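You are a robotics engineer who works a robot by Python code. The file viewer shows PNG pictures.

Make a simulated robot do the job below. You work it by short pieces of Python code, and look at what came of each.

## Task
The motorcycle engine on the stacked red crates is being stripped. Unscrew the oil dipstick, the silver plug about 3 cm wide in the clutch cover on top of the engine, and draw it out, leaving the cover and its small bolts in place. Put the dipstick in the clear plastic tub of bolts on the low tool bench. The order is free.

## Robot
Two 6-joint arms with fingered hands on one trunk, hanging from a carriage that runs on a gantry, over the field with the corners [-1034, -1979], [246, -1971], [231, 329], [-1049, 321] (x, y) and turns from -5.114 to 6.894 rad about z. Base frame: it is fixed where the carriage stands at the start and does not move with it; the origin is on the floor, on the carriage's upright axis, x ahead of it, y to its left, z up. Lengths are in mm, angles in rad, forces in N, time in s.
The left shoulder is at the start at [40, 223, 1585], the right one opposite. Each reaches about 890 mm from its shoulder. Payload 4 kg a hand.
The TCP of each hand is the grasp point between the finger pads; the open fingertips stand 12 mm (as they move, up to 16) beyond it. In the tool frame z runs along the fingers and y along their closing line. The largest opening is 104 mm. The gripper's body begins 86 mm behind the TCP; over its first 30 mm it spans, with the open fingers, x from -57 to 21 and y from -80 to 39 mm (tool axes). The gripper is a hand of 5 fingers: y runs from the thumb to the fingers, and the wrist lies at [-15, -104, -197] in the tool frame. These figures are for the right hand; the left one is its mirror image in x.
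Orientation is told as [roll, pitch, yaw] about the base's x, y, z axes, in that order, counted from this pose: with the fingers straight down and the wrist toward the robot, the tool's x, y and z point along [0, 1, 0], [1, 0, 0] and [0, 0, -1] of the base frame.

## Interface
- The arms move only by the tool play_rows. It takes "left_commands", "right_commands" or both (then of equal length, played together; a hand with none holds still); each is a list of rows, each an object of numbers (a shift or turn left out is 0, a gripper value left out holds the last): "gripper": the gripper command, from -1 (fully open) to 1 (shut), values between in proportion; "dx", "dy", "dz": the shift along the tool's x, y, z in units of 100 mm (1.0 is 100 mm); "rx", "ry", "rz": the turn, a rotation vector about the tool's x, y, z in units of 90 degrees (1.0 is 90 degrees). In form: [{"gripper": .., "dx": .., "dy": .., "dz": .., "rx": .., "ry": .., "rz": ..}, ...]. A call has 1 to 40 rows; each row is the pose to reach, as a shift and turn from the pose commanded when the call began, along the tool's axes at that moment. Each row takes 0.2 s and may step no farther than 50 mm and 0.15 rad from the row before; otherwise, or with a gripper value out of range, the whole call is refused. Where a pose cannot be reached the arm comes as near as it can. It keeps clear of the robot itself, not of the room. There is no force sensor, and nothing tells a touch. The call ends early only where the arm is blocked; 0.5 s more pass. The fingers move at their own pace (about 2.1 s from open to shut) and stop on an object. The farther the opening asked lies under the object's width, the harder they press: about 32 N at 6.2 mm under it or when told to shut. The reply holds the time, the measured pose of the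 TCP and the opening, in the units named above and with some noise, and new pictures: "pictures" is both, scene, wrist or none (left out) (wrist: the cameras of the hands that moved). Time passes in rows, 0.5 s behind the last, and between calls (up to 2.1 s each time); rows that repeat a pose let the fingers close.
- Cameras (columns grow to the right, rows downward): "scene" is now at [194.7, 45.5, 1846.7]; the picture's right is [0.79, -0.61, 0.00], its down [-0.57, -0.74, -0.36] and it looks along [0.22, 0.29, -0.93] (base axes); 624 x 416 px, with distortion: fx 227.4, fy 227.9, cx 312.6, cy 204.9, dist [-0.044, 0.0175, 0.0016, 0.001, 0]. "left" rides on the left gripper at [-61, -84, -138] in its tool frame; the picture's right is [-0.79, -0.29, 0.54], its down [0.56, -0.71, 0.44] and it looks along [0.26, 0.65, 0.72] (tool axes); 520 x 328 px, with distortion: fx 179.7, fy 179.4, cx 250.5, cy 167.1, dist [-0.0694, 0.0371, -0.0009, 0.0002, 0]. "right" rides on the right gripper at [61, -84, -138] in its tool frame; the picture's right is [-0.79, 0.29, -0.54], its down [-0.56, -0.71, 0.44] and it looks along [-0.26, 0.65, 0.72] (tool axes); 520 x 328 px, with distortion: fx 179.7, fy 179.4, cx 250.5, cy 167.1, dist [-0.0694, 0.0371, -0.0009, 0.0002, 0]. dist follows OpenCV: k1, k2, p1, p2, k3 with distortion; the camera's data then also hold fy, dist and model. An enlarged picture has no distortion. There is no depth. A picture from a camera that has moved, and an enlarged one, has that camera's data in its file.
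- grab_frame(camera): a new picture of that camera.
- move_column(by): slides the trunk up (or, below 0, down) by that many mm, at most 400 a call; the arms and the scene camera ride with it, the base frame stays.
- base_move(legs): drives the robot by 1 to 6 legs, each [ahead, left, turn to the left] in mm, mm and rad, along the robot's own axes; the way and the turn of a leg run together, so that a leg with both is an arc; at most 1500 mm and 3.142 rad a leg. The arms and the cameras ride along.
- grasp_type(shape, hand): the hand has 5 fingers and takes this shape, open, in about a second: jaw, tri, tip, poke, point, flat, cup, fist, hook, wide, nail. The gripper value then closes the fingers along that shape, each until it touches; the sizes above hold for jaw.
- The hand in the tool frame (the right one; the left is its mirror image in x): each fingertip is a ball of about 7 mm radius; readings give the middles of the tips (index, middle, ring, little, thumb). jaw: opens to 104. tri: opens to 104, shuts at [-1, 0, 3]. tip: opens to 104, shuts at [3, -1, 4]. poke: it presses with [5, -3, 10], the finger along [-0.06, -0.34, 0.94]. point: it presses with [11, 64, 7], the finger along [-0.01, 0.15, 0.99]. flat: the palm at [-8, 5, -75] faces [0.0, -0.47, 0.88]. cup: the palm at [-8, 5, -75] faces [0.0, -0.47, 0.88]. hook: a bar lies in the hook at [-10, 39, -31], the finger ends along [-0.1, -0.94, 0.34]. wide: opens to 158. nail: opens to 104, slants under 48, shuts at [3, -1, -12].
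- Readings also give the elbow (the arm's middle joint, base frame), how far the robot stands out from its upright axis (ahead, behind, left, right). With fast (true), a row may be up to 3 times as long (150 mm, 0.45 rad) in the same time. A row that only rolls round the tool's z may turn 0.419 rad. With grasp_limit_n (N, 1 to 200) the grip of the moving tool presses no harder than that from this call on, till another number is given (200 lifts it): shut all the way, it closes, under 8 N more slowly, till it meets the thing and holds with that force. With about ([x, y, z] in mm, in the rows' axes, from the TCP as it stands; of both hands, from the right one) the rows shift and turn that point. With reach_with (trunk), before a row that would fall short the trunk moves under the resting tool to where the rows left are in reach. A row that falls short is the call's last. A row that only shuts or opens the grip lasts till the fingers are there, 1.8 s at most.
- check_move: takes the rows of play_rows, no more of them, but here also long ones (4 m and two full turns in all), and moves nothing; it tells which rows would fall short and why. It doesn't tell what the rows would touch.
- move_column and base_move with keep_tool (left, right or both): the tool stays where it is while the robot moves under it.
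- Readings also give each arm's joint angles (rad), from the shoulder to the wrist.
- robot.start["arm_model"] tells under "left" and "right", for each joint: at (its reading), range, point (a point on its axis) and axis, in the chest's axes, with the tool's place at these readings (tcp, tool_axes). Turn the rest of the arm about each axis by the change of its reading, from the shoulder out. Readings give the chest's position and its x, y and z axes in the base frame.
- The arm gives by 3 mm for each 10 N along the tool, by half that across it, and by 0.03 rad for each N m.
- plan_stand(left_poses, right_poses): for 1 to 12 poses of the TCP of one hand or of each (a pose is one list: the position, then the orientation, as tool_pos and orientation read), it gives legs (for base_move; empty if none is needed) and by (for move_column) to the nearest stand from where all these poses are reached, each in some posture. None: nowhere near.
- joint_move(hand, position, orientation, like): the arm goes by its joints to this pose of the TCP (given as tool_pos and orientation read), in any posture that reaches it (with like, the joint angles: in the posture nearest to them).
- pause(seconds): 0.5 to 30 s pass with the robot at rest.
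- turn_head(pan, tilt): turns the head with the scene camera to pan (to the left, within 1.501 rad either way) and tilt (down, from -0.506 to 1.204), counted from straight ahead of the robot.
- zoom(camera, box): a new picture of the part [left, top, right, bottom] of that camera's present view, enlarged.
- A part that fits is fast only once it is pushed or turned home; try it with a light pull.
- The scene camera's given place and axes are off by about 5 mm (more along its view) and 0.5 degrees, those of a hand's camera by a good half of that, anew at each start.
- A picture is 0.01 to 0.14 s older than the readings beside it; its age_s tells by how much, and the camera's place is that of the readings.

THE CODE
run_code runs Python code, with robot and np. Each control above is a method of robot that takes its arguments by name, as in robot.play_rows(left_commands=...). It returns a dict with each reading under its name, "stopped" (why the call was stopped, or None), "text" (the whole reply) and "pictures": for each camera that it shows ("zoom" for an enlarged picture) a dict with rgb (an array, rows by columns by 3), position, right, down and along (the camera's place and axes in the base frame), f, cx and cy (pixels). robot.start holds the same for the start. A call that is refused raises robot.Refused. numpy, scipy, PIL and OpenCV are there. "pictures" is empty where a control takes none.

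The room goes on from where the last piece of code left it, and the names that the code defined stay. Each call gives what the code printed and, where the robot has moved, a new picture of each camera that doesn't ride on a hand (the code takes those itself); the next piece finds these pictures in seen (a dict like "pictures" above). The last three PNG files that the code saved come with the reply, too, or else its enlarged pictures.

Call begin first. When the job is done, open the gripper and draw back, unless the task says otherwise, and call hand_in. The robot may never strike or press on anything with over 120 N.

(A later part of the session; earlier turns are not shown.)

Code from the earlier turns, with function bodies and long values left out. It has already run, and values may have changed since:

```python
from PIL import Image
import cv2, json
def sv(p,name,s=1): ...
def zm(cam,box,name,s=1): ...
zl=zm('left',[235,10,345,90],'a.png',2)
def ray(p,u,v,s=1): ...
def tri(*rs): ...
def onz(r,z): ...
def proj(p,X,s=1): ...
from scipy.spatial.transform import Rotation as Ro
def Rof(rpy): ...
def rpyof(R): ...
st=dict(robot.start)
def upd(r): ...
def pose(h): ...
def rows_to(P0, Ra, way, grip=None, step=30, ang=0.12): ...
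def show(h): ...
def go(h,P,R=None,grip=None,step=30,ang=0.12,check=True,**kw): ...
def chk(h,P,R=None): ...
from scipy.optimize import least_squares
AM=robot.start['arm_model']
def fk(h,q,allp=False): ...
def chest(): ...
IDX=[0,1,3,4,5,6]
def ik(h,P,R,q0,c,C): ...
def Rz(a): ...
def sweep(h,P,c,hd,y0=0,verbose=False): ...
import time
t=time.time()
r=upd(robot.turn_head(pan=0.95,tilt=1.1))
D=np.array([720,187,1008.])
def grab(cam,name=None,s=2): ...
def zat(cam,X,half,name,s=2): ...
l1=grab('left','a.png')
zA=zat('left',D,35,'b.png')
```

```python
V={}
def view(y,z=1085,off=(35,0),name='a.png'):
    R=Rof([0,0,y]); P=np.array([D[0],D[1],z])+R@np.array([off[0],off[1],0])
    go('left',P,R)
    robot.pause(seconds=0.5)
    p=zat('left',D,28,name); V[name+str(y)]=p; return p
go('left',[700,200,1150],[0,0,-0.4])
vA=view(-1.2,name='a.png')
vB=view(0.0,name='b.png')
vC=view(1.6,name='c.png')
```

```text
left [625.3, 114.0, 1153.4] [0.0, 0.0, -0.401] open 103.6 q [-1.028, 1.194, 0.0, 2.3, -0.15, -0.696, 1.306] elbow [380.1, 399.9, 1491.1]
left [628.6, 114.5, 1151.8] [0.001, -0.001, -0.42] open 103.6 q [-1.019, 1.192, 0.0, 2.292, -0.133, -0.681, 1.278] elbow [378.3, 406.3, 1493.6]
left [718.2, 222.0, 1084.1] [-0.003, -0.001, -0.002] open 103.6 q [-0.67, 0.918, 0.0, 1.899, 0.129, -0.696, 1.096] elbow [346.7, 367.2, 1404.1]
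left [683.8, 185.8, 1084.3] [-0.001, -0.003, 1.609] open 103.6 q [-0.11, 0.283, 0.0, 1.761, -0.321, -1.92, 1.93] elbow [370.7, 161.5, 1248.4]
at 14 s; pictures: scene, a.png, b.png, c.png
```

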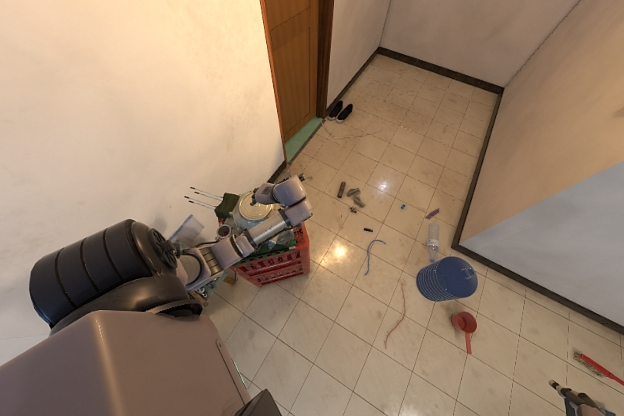

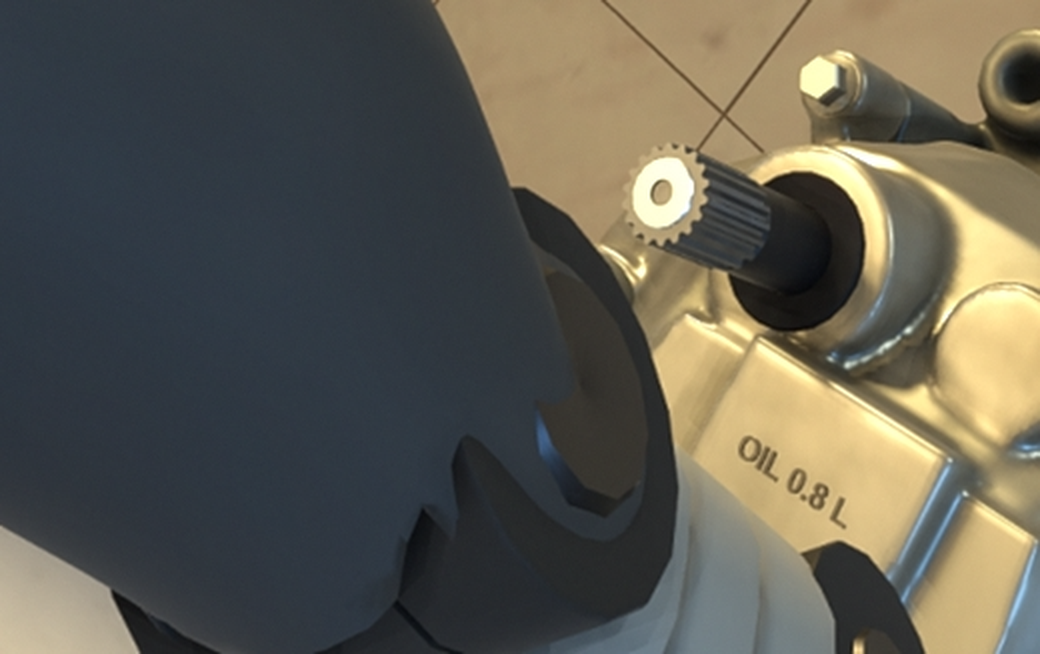

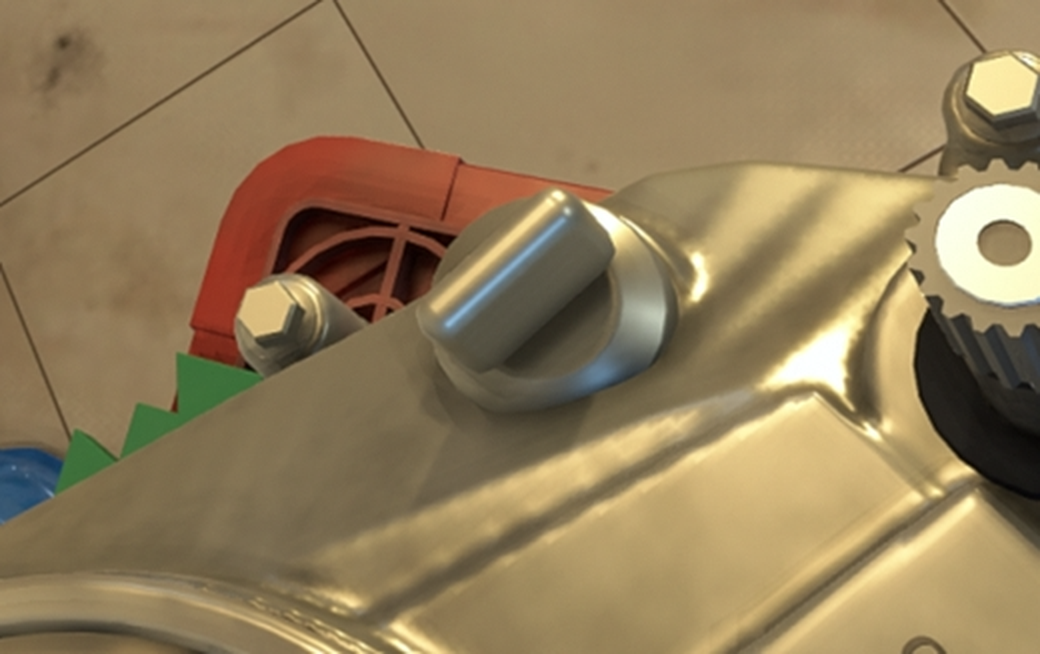

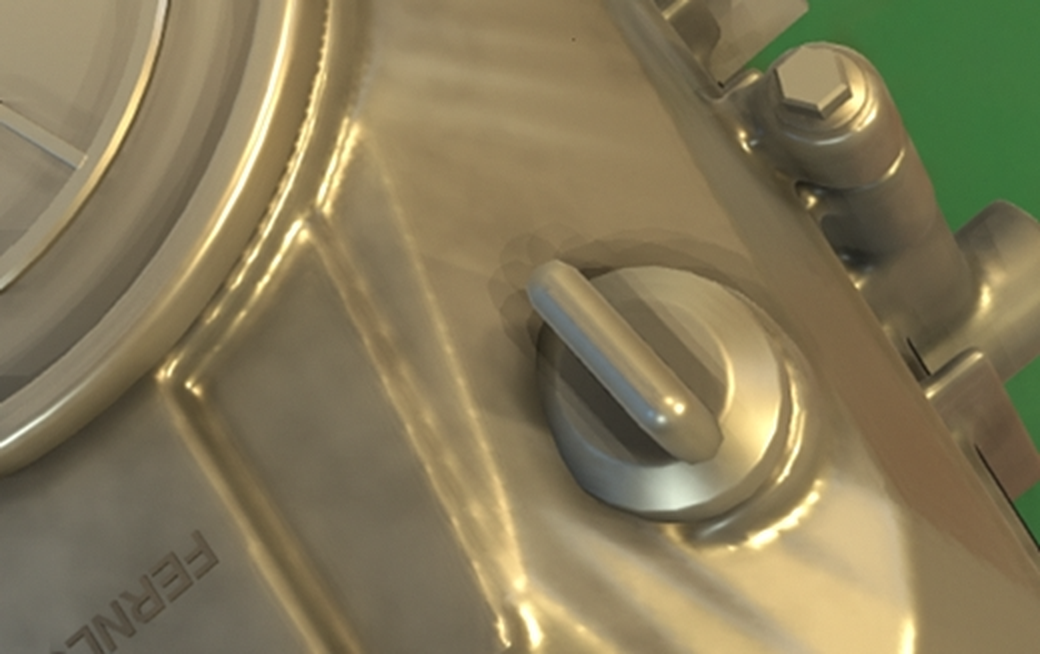

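```python
KN={'clock','stopped'}
def extra(r):
    for line in r['text'].split('\n'):
        if any(w in line for w in ('reach','short','block','stopp','back')): print('!!',line)
def go(h,P,R=None,grip=None,step=30,ang=0.12,**kw):
    P0,Ra=pose(h)
    if R is None: R=Ra
    if np.shape(R)==(3,): R=Rof(R)
    rows=rows_to(P0,Ra,[(P,R)],grip,step,ang)
    r=upd(robot.play_rows(**{h+'_commands':rows},**kw))
    if r['stopped']: print('STOP',r['stopped'])
    extra(r); show(h); return r
vD=view(0.8,z=1080,off=(35,30),name='a.png')
vE=view(-1.3,z=1080,off=(35,0),name='b.png')
vF=view(-2.3,z=1080,off=(35,0),name='c.png')
```

```text
left [718.0, 232.5, 1080.4] [0.003, 0.003, 0.796] open 103.6 q [-0.391, 0.59, 0.0, 1.873, -0.099, -1.342, 1.485] elbow [337.2, 280.4, 1309.2]
left [753.1, 197.2, 1079.2] [0.004, -0.003, -1.296] open 103.6 q [-0.23, 1.004, 0.0, 1.569, 1.604, -0.986, -1.145] elbow [439.3, 346.8, 1396.1]
left [745.7, 163.2, 1080.0] [-0.005, -0.002, -2.308] open 103.6 q [0.244, 0.67, 0.0, 1.286, 1.232, -1.89, -1.977] elbow [511.6, 229.3, 1329.1]
at 23 s; pictures: scene, a.png, b.png, c.png
```

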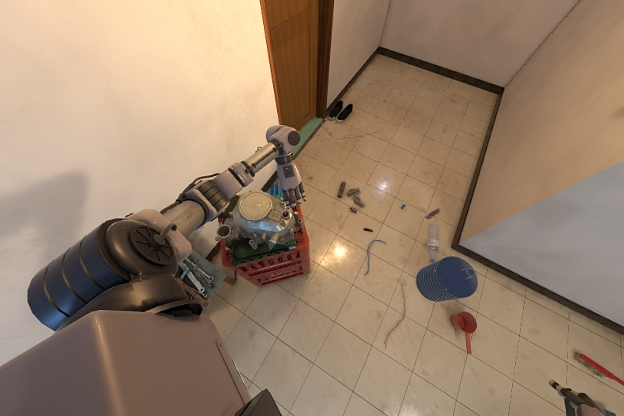

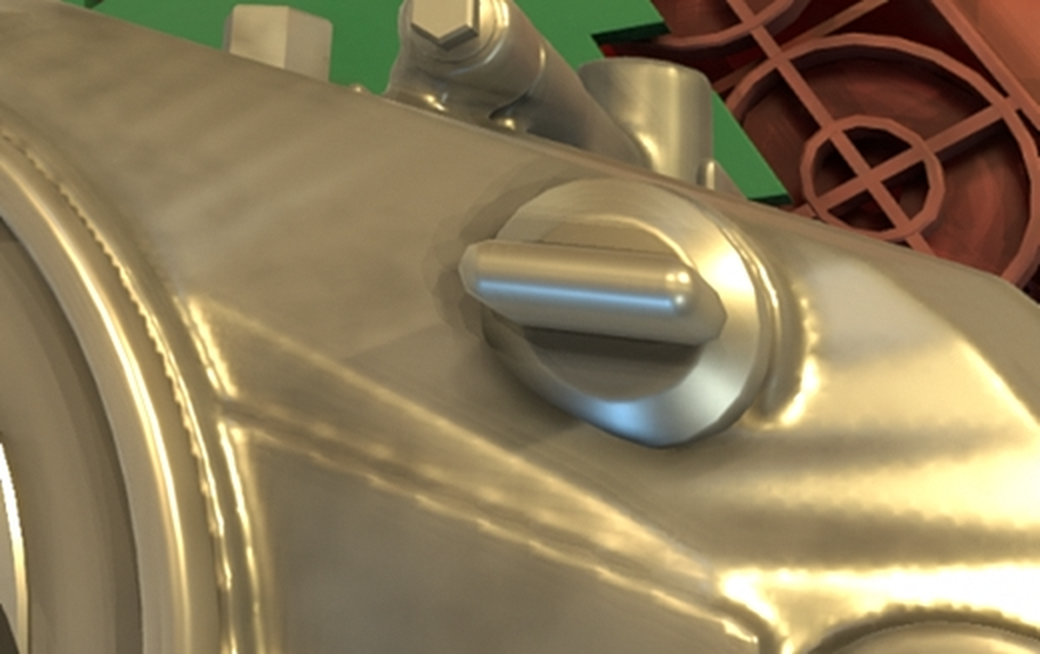

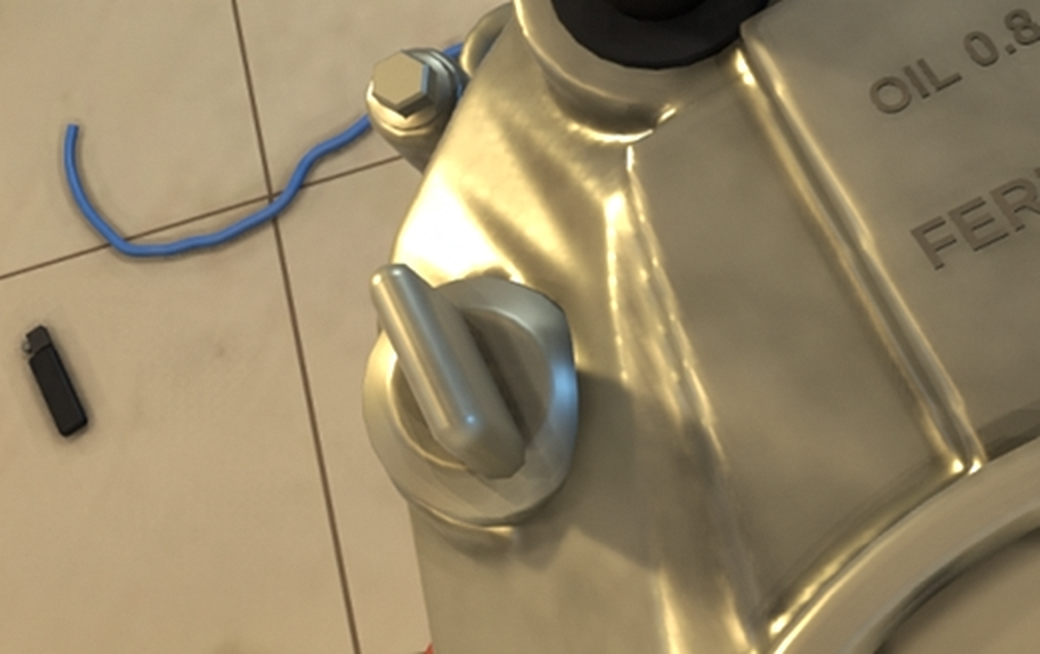

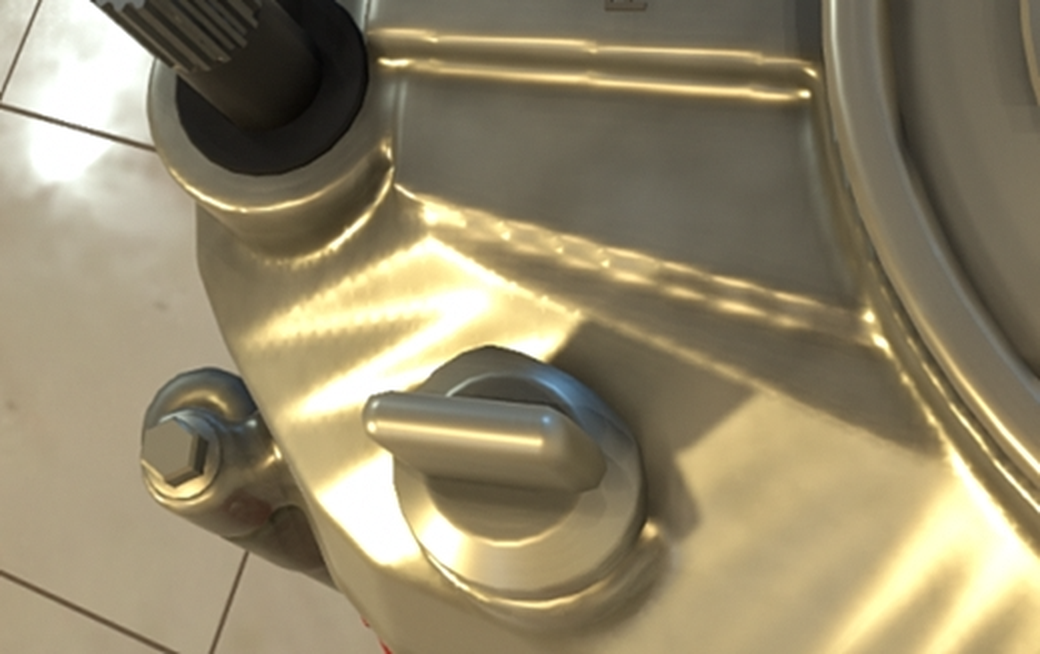

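```python
vs=[vB,vC,vD,vE,vF]
A_=[(440,318),(550,285),(482,272),(462,432),(545,428)]
B_=[(558,208),(668,413),(676,290),(393,285),(383,413)]
C_=[(530,295),(642,378),(612,308),(470,390),(508,452)]
for n,L in (('A',A_),('B',B_),('C',C_)):
    print(n,tri(*[ray(p,*uv,2) for p,uv in zip(vs,L)]))
print('bolt1',tri(ray(vB,268,310,2),ray(vC,811,79,2),ray(vD,441,12,2)))
print('bolt2',tri(ray(vB,1001,87,2),ray(vE,397,80,2),ray(vF,169,450,2)))
print('shaft',tri(ray(vB,1004,243,2),ray(vA,661,191,2),ray(zl,503,102,2)))
for p in vs: print(p['position'],p['f'])
```

```text
A (array([ 726.7,  193. , 1001.7]), [1.4, 2.7, 2.5, 3.3, 2.3])
B (array([ 730.8,  175.6, 1001.2]), [1.6, 2.8, 2.5, 3.0, 2.0])
C (array([728.9, 184.5, 987.6]), [1.9, 2.7, 2.7, 2.9, 1.7])
bolt1 (array([761.4, 221.9, 949.8]), [2.1, 1.7, 1.0])
bolt2 (array([741. , 126.1, 948. ]), [1.8, 1.2, 1.6])
shaft (array([ 691.3,  145.8, 1040.9]), [1.1, 2.1, 2.4])
[ 634.3  160.5 1220.6] 1015.2
[ 749.1  102.7 1220.6] 1015.2
[ 702.8  128.7 1216.9] 997.5
[ 670.1  260.7 1215.9] 1015.2
[ 757.3  265.  1216.6] 1015.2
at 23 s; pictures: none, as the robot has not moved
```

```python
obs={'A':list(zip(vs,A_)),'B':list(zip(vs,B_)),'C':list(zip(vs,C_)),
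'b1':[(vB,(268,310)),(vC,(811,79)),(vD,(441,12))],
'b2':[(vB,(1001,87)),(vE,(397,80)),(vF,(169,450)),(vA,(820,78)),(zA,(761,127))],
'sh':[(vB,(1004,243)),(vA,(661,191)),(zl,(503,102)),(zA,(629,215))],
'boss':[(zl,(628,243)),(zA,(897,355))],
'k1':[(vB,(815,397)),(vC,(515,605)),(vE,(630,160)),(vF,(400,187)),(vA,(688,315)),(zA,(652,312)),(vD,(755,637))],
}
obs['A'].append((zl,(386,274)));obs['B'].append((zl,(421,238)))
def corr(p,x):
    M=np.array([p['right'],p['down'],p['along']]).T
    q=dict(p); q['position']=p['position']+M@x[:3]
    M2=M@Ro.from_rotvec(x[3:6]).as_matrix()
    q['right'],q['down'],q['along']=M2.T
    return q
names=[n for n in obs if n!='k1']
X0=np.concatenate([tri(*[ray(p,*uv,2) for p,uv in obs[n]])[0] for n in names])
def res(x):
    out=[x[:3]/3*.5,x[3:6]/0.0055*.5]
    for i,n in enumerate(names):
        X=x[6+3*i:9+3*i]
        for p,uv in obs[n]:
            o,d=ray(corr(p,x),*uv,2); out.append(np.cross(X-o,d))
    return np.concatenate(out)
s=least_squares(res,np.r_[np.zeros(6),X0],x_scale=np.r_[1,1,1,.002,.002,.002,np.ones(len(X0))])
CL=s.x[:6];print(CL)
for i,n in enumerate(obs): print(n,tri(*[ray(corr(p,CL),*uv,2) for p,uv in obs[n]]))
```

```text
[-7.24173599e-02 -3.75937177e+00  1.89555160e+00  1.30366161e-03
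 -6.59288016e-03 -2.60381729e-03]
A (array([ 726.8,  192.4, 1013.8]), [0.5, 0.8, 0.3, 1.1, 0.7, 0.3])
B (array([ 730.7,  175.9, 1013.3]), [0.6, 0.9, 0.3, 0.8, 0.7, 0.2])
C (array([ 728.9,  184.3, 1000.3]), [1.2, 0.7, 0.5, 0.8, 1.0])
b1 (array([761.1, 219.8, 965.1]), [0.2, 0.6, 0.4])
b2 (array([739.1, 127.7, 961.2]), [0.9, 0.8, 0.7, 1.1, 0.4])
sh (array([ 696.3,  145.2, 1042.8]), [0.6, 1.0, 0.4, 0.4])
boss (array([661.3, 136. , 997.2]), [0.6, 0.6])
k1 (array([ 705.4,  165.7, 1003.1]), [0.8, 2.7, 0.5, 1.3, 1.2, 0.9, 0.2])
at 23 s; pictures: none, as the robot has not moved
```

```python
D=np.array([728.8,184.2,1008.])
go('left',[760,150,1100],[0,0,-1.3])
go('left',[760,100,1110],[0,0,0.2])
def grip(h,g,n=1,**kw):
    r=upd(robot.play_rows(**{h+'_commands':[{'gripper':g}]*n},**kw)); extra(r)
    print(g,'open',st[h+'_opening'],st[h+'_fingertips'],st[h+'_tool_pos']); return r
for sh,nm in (('jaw','a.png'),('tri','b.png'),('tip','c.png')):
    upd(robot.grasp_type(shape=sh,hand='left')); print(sh,st['left_fingertips'])
    grip('left',0.4); grip('left',0.87)
    zat('scene',np.array(st['left_tool_pos'])+[0,0,40],28,nm)
```

```text
left [759.6, 151.4, 1099.6] [-0.003, -0.003, -1.301] open 103.6 q [-0.175, 0.944, 0.0, 1.684, 1.461, -1.045, -0.979] elbow [442.8, 331.0, 1381.5]
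left [761.3, 100.1, 1111.2] [-0.001, -0.003, 0.207] open 103.6 q [-0.182, 0.337, 0.0, 1.937, -0.099, -1.253, 0.764] elbow [358.6, 188.2, 1261.4]
jaw [[-10.3, 58.3, 2.8], [11.0, 59.2, 4.1], [31.1, 59.7, 0.3], [54.8, 55.0, -18.2], [-0.5, -59.6, 2.3]]
0.4 open 30.3 [[-7.8, 22.5, 4.0], [10.0, 22.4, 4.3], [28.6, 23.0, -0.1], [48.0, 23.6, -12.1], [-0.3, -23.1, 3.4]] [761.4, 100.1, 1111.0]
0.87 open 7.1 [[-6.2, 9.9, 3.7], [10.3, 9.5, 4.2], [27.1, 10.9, 0.1], [45.8, 12.1, -11.9], [-0.6, -10.0, 2.9]] [761.4, 100.1, 1111.0]
tri [[-11.2, 57.7, 3.1], [9.9, 58.0, 4.3], [25.8, -8.5, -51.4], [42.5, -9.6, -59.2], [-0.1, -58.8, 1.7]]
0.4 open 29.3 [[-7.7, 23.2, 3.7], [10.2, 22.2, 4.2], [26.0, -6.8, -54.9], [41.6, -9.2, -60.7], [0.4, -22.6, 3.1]] [761.4, 100.1, 1111.0]
0.87 open 5.5 [[-5.8, 10.8, 4.3], [10.2, 10.2, 4.3], [26.0, -6.8, -54.9], [41.8, -9.8, -62.7], [0.2, -11.0, 3.9]] [761.4, 100.1, 1111.0]
tip [[-11.4, 56.6, 3.8], [9.6, -5.1, -45.1], [26.0, -6.8, -54.9], [41.8, -9.8, -62.7], [0.0, -57.7, 2.3]]
0.4 open 28.9 [[-7.0, 21.2, 4.2], [9.4, -3.2, -47.5], [26.1, -8.0, -55.3], [42.4, -9.6, -61.7], [0.8, -23.3, 4.0]] [761.4, 100.1, 1111.0]
0.87 open 4.3 [[-6.2, 10.3, 4.1], [9.4, -3.2, -47.5], [25.5, -7.3, -54.8], [41.4, -10.1, -62.2], [0.0, -11.3, 2.7]] [761.4, 100.1, 1111.0]
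at 43 s; pictures: scene, a.png, b.png, c.png
```

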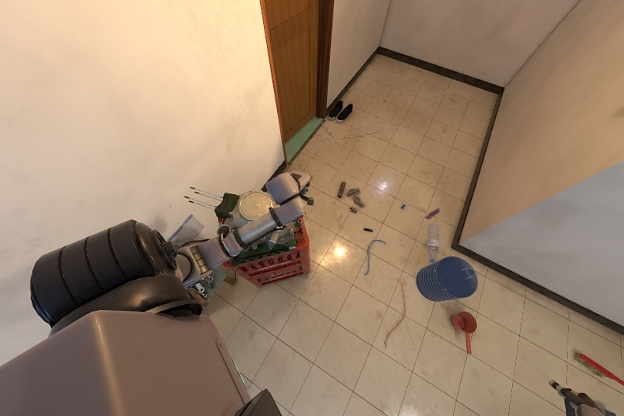

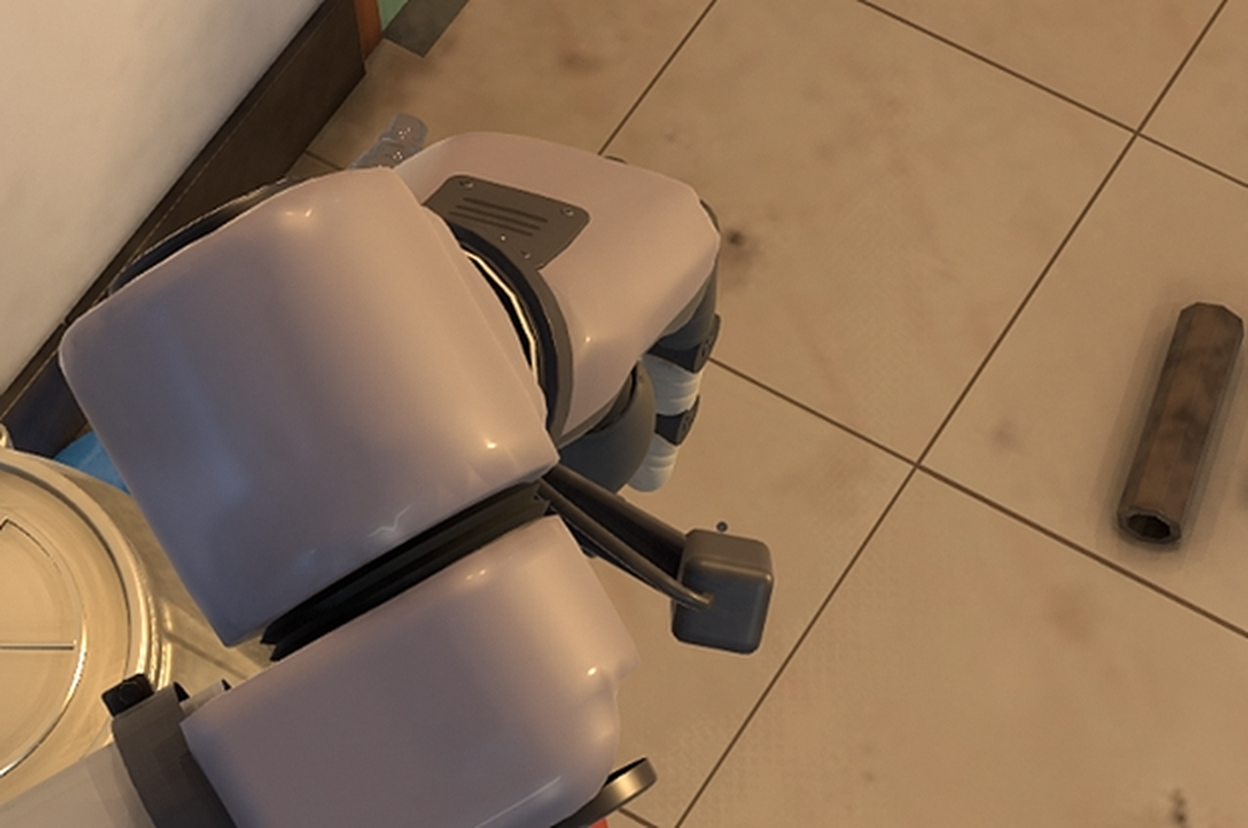

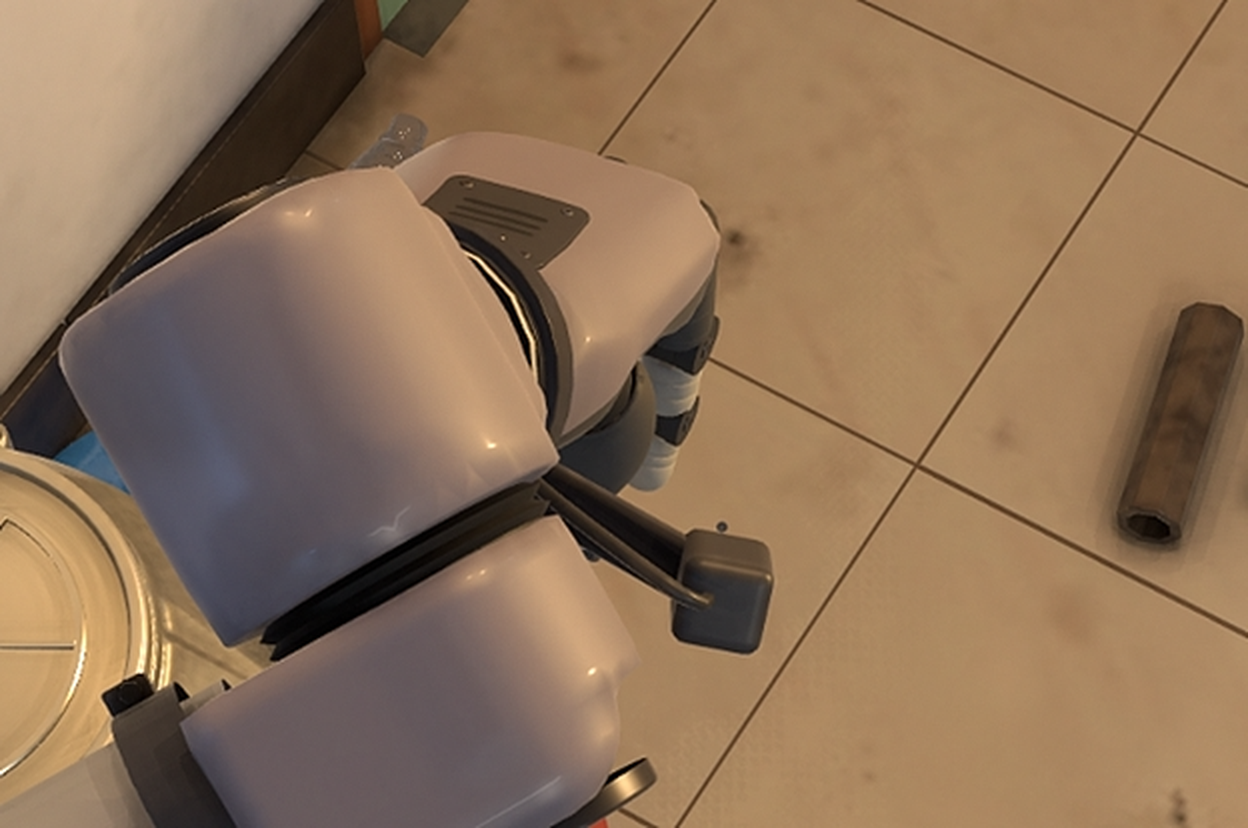

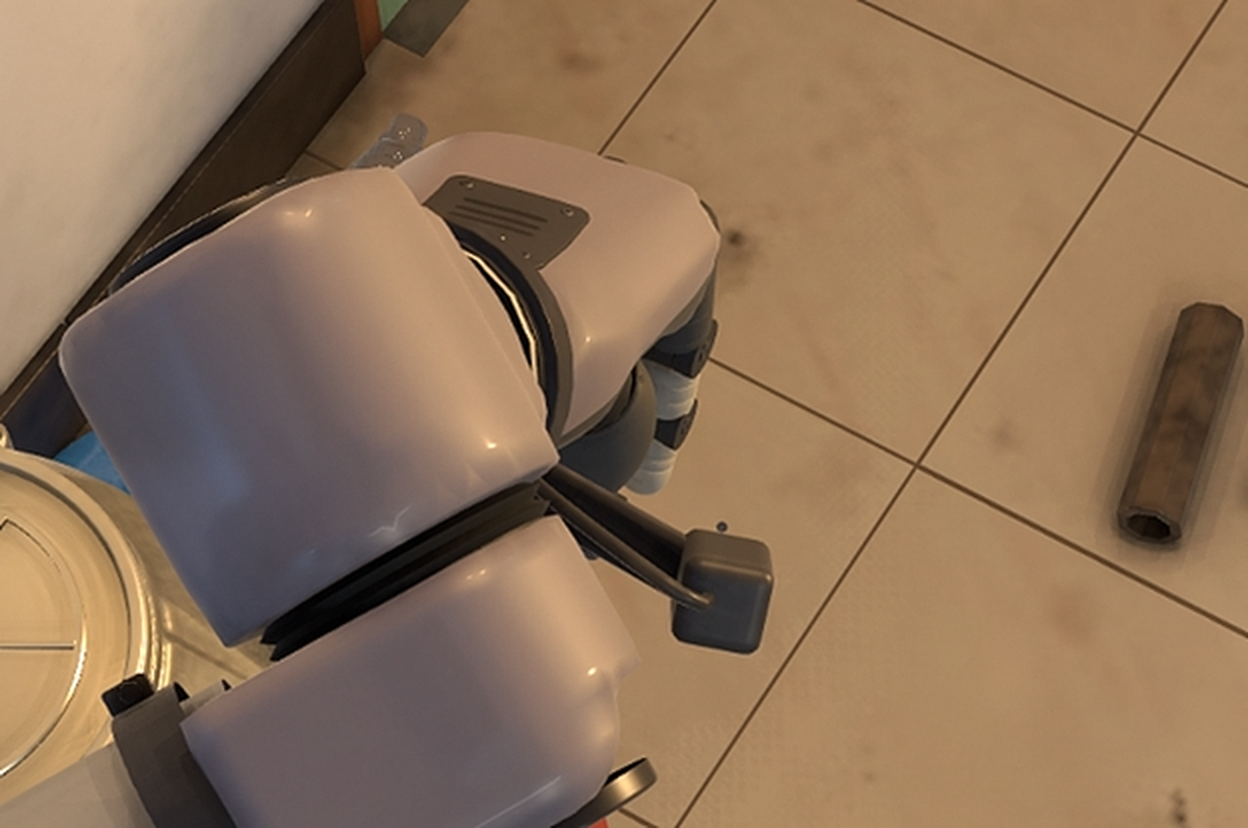

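```python
upd(robot.grasp_type(shape='tri',hand='left')); grip('left',0.45)
go('left',[735,190,1085],[0,0,0.23])
Rr=Rof([0,-0.7,1.2])
chk('right',[760,-250,1050],Rof([0,-.4,0.8]))
c,C=chest()
for P,R in [([760,-250,1050],Rof([0,-.4,0.8])),([790,-40,1000],Rr)]:
    q,e,m=ik('right',P,R,st['right_joint angles'],c,C); print(q.round(2),e,m,[(c+C@p).round() for p in fk('right',q,True)[2][3:]])
```

```text
0.45 open 26.5 [[-7.1, 21.3, 4.8], [9.6, 21.5, 4.0], [25.5, -7.3, -54.8], [41.4, -10.1, -62.2], [0.2, -21.4, 3.4]] [761.4, 100.1, 1111.0]
left [734.7, 189.1, 1086.1] [0.0, -0.002, 0.229] open 27.8 q [-0.44, 0.651, 0.0, 1.913, 0.033, -1.018, 1.042] elbow [338.9, 301.0, 1322.4]
right hand would fall short: row 9, 10, 11, 12 (row 9: the arm would meet the robot's body; short by 46.0 mm and 0.105 rad; another posture of the arm reaches the last pose; with reach_with the robot looks for a place from which the rows are in reach)
right fingertips at the last pose, as now bent (base frame): [[789.0, -202.0, 1070.0], [805.0, -216.0, 1069.0], [819.0, -232.0, 1073.0], [829.0, -256.0, 1088.0], [722.0, -288.0, 1025.0]]
[ 0.44 -0.34  0.    0.99  0.71 -1.04 -1.37] 1.8403737221761695e-14 0.05917860034320166 [array([ 364., -297., 1305.]), array([ 459., -309., 1266.]), array([ 650., -385., 1191.]), array([ 683., -350., 1163.])]
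[ 0.69 -0.4   0.    0.24  1.37 -0.93 -2.2 ] 0.4408632044140576 2.263259579748933e-10 [array([ 425., -303., 1360.]), array([ 492., -288., 1283.]), array([ 635., -268., 1118.]), array([ 664., -222., 1106.])]
at 47 s; pictures: scene
```

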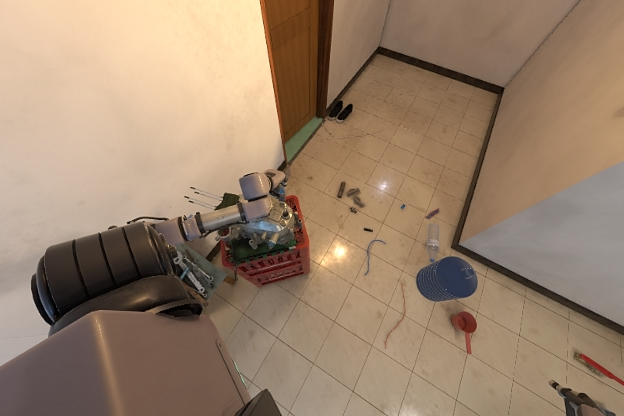

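```python
for P,R in [([780,-380,1100],Rof([0,-.5,1.2])),([800,-330,1120],Rof([0,-.5,1.2])),([820,-300,1130],Rof([0,-.45,1.3])),([800,-400,1100],Rof([0,-.5,1.3]))]:
    q,e,m=ik('right',P,R,st['right_joint angles'],c,C); print(q.round(2),round(e,3),round(m,2),(np.array(P)+R@[61,-84,-138]).round())
    chk('right',P,R)
```

```text
[ 0.94 -0.07  0.    0.36  1.11 -1.34 -1.82] 0.123 0.32 [ 672. -488. 1181.]
right hand would fall short: row 11, 12 (row 11: the arm is stretched; short by 3.0 mm and 0.017 rad; the last pose is in reach with the trunk moved by -100.0 mm; with reach_with the robot looks for a place from which the rows are in reach)
right fingertips at the last pose, as now bent (base frame): [[788.0, -326.0, 1125.0], [808.0, -333.0, 1125.0], [827.0, -342.0, 1129.0], [845.0, -362.0, 1142.0], [761.0, -426.0, 1070.0]]
[ 0.96 -0.15  0.    0.35  1.08 -1.3  -1.76] 0.098 0.25 [ 692. -438. 1201.]
right hand would fall short: row 12 (row 12: the arm is stretched; short by 30.0 mm and 0.105 rad; the last pose is in reach with the trunk moved by -100.0 mm; with reach_with the robot looks for a place from which the rows are in reach)
right fingertips at the last pose, as now bent (base frame): [[808.0, -276.0, 1145.0], [828.0, -283.0, 1145.0], [847.0, -292.0, 1149.0], [865.0, -312.0, 1162.0], [781.0, -376.0, 1090.0]]
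[ 1.   -0.22  0.    0.34  0.98 -1.28 -1.74] 0.162 0.18 [ 725. -414. 1218.]
right hand would fall short: row 12, 13 (row 12: the arm is stretched; short by 14.0 mm and 0.052 rad; the last pose is in reach with the trunk moved by -150.0 mm; with reach_with the robot looks for a place from which the rows are in reach)
right fingertips at the last pose, as now bent (base frame): [[823.0, -244.0, 1153.0], [844.0, -249.0, 1152.0], [863.0, -256.0, 1156.0], [884.0, -273.0, 1170.0], [805.0, -349.0, 1103.0]]
[ 0.97 -0.07  0.    0.35  1.07 -1.35 -1.85] 0.254 0.32 [ 704. -518. 1181.]
right hand would fall short: row 11, 12, 13 (row 11: the arm is stretched; short by 11.0 mm and 0.052 rad; the last pose is in reach with the trunk moved by -200.0 mm; with reach_with the robot looks for a place from which the rows are in reach)
right fingertips at the last pose, as now bent (base frame): [[803.0, -346.0, 1125.0], [823.0, -350.0, 1125.0], [843.0, -357.0, 1129.0], [863.0, -375.0, 1143.0], [786.0, -448.0, 1070.0]]
at 47 s; pictures: scene
```

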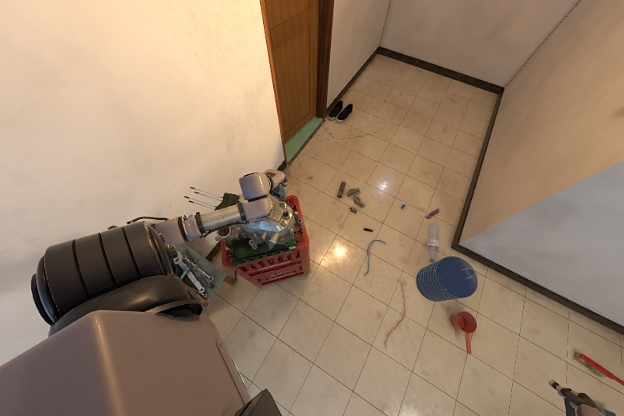

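```python
for (x,y,hd) in [(220,-100,0),(220,-50,-.1),(220,-120,.1),(220,-30,0),(220,-80,-.15)]:
    cc=np.array([x,y,1585.]);CC=Rz(hd)
    print(x,y,hd,sweep('left',[729,184,1010],cc,hd),sweep('left',[729,184,1050],cc,hd))
    for P,R in [([760,-200,1060],Rof([0,-.5,1.0])),([760,-130,1050],Rof([0,-.5,1.0])),([720,-130,1030],Rof([0,-.5,0.9])),([760,-130,1080],Rof([0,-.4,1.1]))]:
        q,e,m=ik('right',P,R,st['right_joint angles'],cc,CC); print('   ',q.round(2),round(e,3),round(m,2),(np.array(P)+R@[61,-84,-138]).round())
```

```text
220 -100 0 [-1.8, 2.4] [-2.4, 2.8]
    [ 0.21  0.03  0.    1.41  1.08 -1.08 -1.27] 0.0 0.43 [ 633. -285. 1141.]
    [ 0.22 -0.13  0.    1.35  0.94 -1.03 -1.3 ] 0.0 0.27 [ 633. -215. 1131.]
    [ 0.06 -0.17  0.    1.48  0.89 -0.94 -1.28] 0.0 0.23 [ 585. -202. 1111.]
    [ 0.26 -0.16  0.    1.42  0.79 -1.21 -1.2 ] 0.0 0.24 [ 646. -219. 1174.]
220 -50 -0.1 [-2.4, 2.6] [-2.2, 2.4]
    [ 0.3   0.04  0.    1.28  1.13 -1.16 -1.36] 0.0 0.44 [ 633. -285. 1141.]
    [ 0.29 -0.11  0.    1.26  1.   -1.1  -1.37] 0.0 0.29 [ 633. -215. 1131.]
    [ 0.12 -0.14  0.    1.41  0.96 -1.02 -1.34] 0.0 0.27 [ 585. -202. 1111.]
    [ 0.34 -0.15  0.    1.33  0.84 -1.27 -1.27] 0.0 0.26 [ 646. -219. 1174.]
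220 -120 0.1 [-1.6, 2.0] [-1.8, 2.4]
    [ 0.12  0.08  0.    1.5   1.1  -1.   -1.2 ] 0.0 0.48 [ 633. -285. 1141.]
    [ 0.15 -0.09  0.    1.44  0.94 -0.97 -1.23] 0.0 0.31 [ 633. -215. 1131.]
    [ 0.   -0.14  0.    1.54  0.89 -0.87 -1.21] 0.0 0.27 [ 585. -202. 1111.]
    [ 0.2  -0.11  0.    1.51  0.8  -1.16 -1.13] 0.0 0.29 [ 646. -219. 1174.]
220 -30 0 [-2.0, 2.2] [-2.6, 2.6]
    [ 0.22  0.19  0.    1.37  1.26 -1.1  -1.31] 0.0 0.59 [ 633. -285. 1141.]
    [ 0.21  0.03  0.    1.37  1.1  -1.07 -1.3 ] 0.0 0.43 [ 633. -215. 1131.]
    [ 0.05  0.    0.    1.5   1.06 -0.96 -1.27] 0.0 0.41 [ 585. -202. 1111.]
    [ 0.26  0.    0.    1.44  0.96 -1.24 -1.2 ] 0.0 0.41 [ 646. -219. 1174.]
220 -80 -0.15 [-2.6, 2.8] [-2.2, 2.2]
    [ 0.33 -0.08  0.    1.23  1.03 -1.16 -1.38] 0.0 0.32 [ 633. -285. 1141.]
    [ 0.32 -0.22  0.    1.19  0.91 -1.09 -1.4 ] 0.0 0.18 [ 633. -215. 1131.]
    [ 0.15 -0.24  0.    1.35  0.87 -1.02 -1.38] 0.0 0.16 [ 585. -202. 1111.]
    [ 0.36 -0.26  0.    1.25  0.75 -1.26 -1.31] 0.0 0.14 [ 646. -219. 1174.]
at 47 s; pictures: none, as the robot has not moved
```

```python
r=upd(robot.base_move(legs=[[-18,53,0],[0,0,0.3]],keep_tool='left')); extra(r); print(r['stopped'],st['robot x, y, heading']); show('left'); show('right')
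r=chk('right',[740,-150,1030],Rof([0,-.55,1.0]))
```

```text
None [217.4, -61.8, -0.105]
left [734.7, 189.8, 1084.5] [0.005, 0.003, 0.238] open 27.8 q [0.023, -0.005, 0.0, 1.733, -0.227, -1.152, 0.361] elbow [318.7, 151.5, 1239.9]
right [696.8, -511.8, 1199.9] [0.0, -0.001, -0.1] open 103.5 q [0.154, 0.485, 0.0, 1.881, 0.433, -1.356, 0.145] elbow [295.4, -454.2, 1284.3]
every row is in reach
right fingertips at the last pose, as now bent (base frame): [[757.0, -102.0, 1057.0], [776.0, -112.0, 1057.0], [792.0, -125.0, 1060.0], [805.0, -149.0, 1073.0], [712.0, -192.0, 997.0]]
at 51 s; pictures: scene
```

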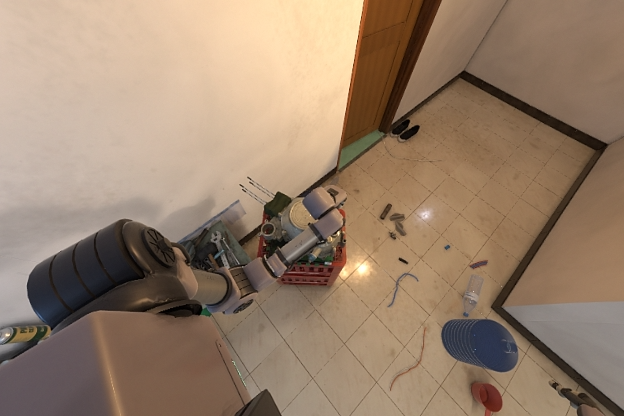

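```python
go('right',[740,-150,1030],Rof([0,-.55,1.0]))
robot.pause(seconds=.5)
r1=grab('right','a.png')
rz=zat('right',D+[0,0,45],35,'b.png')
lz=zat('left',D+[0,0,30],50,'c.png')
```

```text
right [738.1, -151.8, 1029.9] [-0.005, -0.552, 1.005] open 103.5 q [0.237, -0.066, 0.0, 1.246, 1.129, -1.08, -1.473] elbow [353.0, -275.1, 1259.3]
at 55 s; pictures: scene, a.png, b.png, c.png
```

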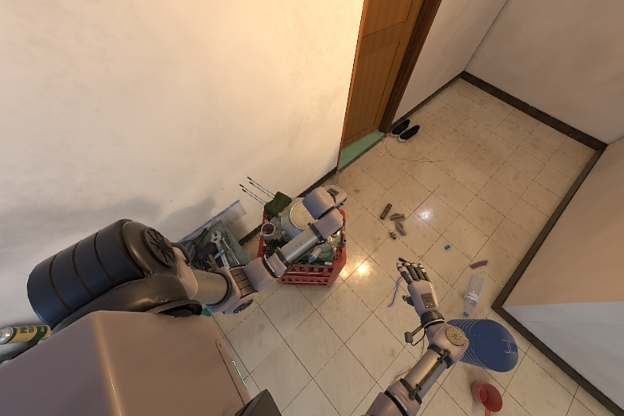

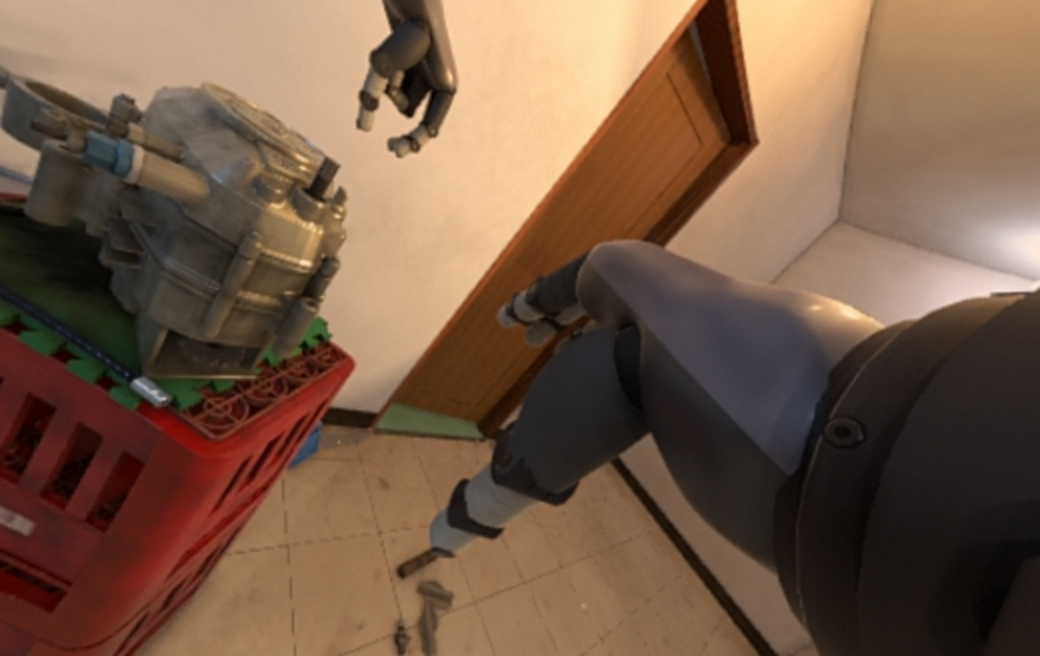

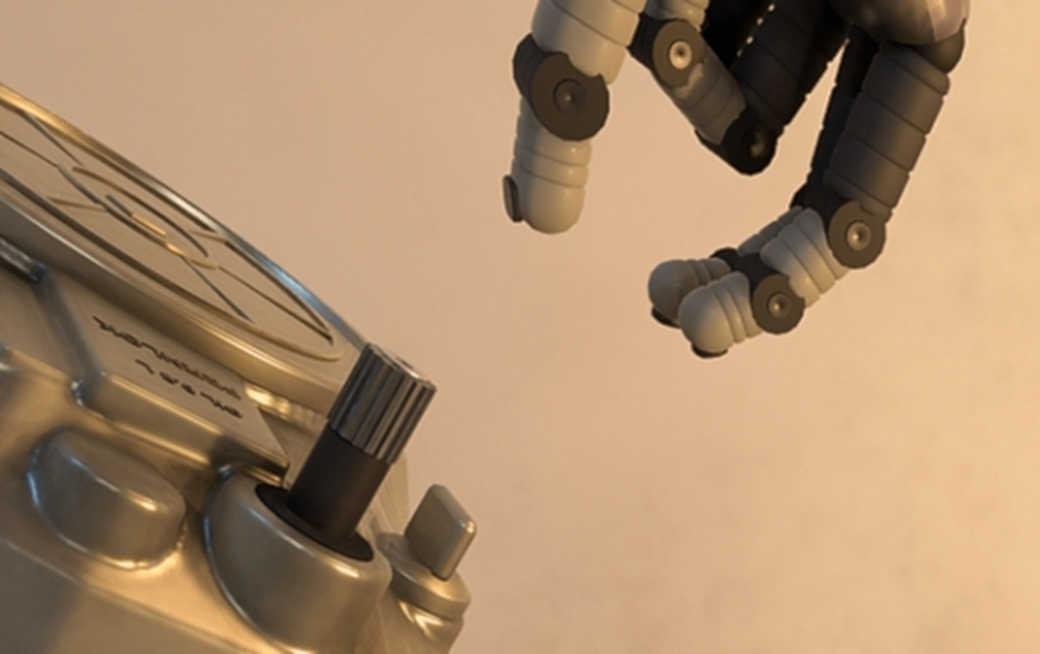

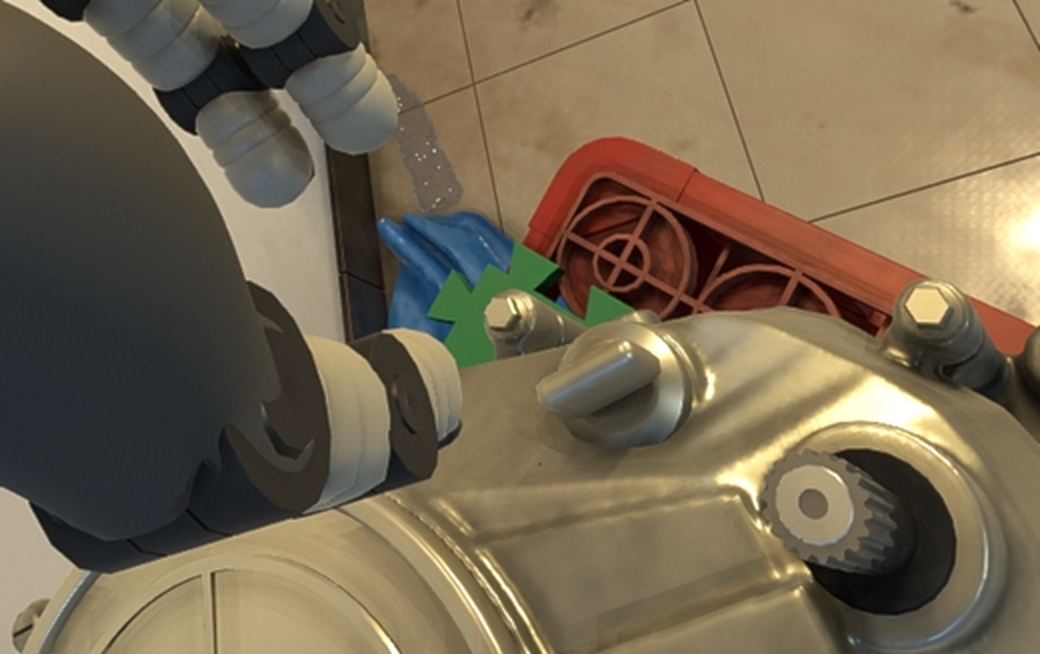

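```python
def level(p,X,f=None,W=1000,H=800,s=2.2):
    # virtual upright camera looking at X
    a=np.array(X,float)-p['position'];a/=np.linalg.norm(a)
    rt=np.cross(a,[0,0,1]);rt/=np.linalg.norm(rt);dn=np.cross(a,rt)
    q=dict(position=p['position'],right=rt,down=dn,along=a,f=f or p['f']*s,cx=W/2,cy=H/2)
    K1=np.array([[p['f'],0,p['cx']],[0,p['f'],p['cy']],[0,0,1]]);K2=np.array([[q['f'],0,q['cx']],[0,q['f'],q['cy']],[0,0,1]])
    M1=np.array([p['right'],p['down'],p['along']]);M2=np.array([rt,dn,a])
    q['rgb']=cv2.warpPerspective(p['rgb'],K2@M2@M1.T@np.linalg.inv(K1),(W,H),flags=cv2.INTER_CUBIC)
    return q
def tips(h):
    P,R=pose(h); return [P+R@np.array(t) for t in st[h+'_fingertips']]
def mark(p,pts,name,s=1,col=(255,0,0)):
    im=cv2.resize(p['rgb'],None,fx=s,fy=s,interpolation=cv2.INTER_CUBIC) if s!=1 else p['rgb'].copy()
    for X in pts:
        u,v=proj(p,X,s); cv2.drawMarker(im,(int(round(u)),int(round(v))),col,cv2.MARKER_CROSS,9,1)
    Image.fromarray(im).save(name)
upd(robot.pause(seconds=.5))
rz=zat('right',D+[0,0,50],42,'a.png')
q=level(rz,D+[0,0,50],s=2.6,W=1100,H=900)
FA=np.array([726.8,192.4,1013.8]);FB=np.array([730.7,175.9,1013.3]);FC=np.array([728.9,184.3,1000.3]);SH=np.array([696.3,145.2,1042.8])
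mark(q,tips('left')+[FA,FB,FC,SH],'a.png')
print(q['f']/np.linalg.norm(D-q['position']),'px/mm',q['position'])
lz=zat('left',D+[0,0,30],50,'c.png')
mark(corr(lz,CL),tips('left')+[FA,FB,FC,SH],'c.png',2)
```

```text
3.870874996053808 px/mm [ 609.3 -238.8 1102.3]
at 56 s; pictures: scene, a.png, c.png
```

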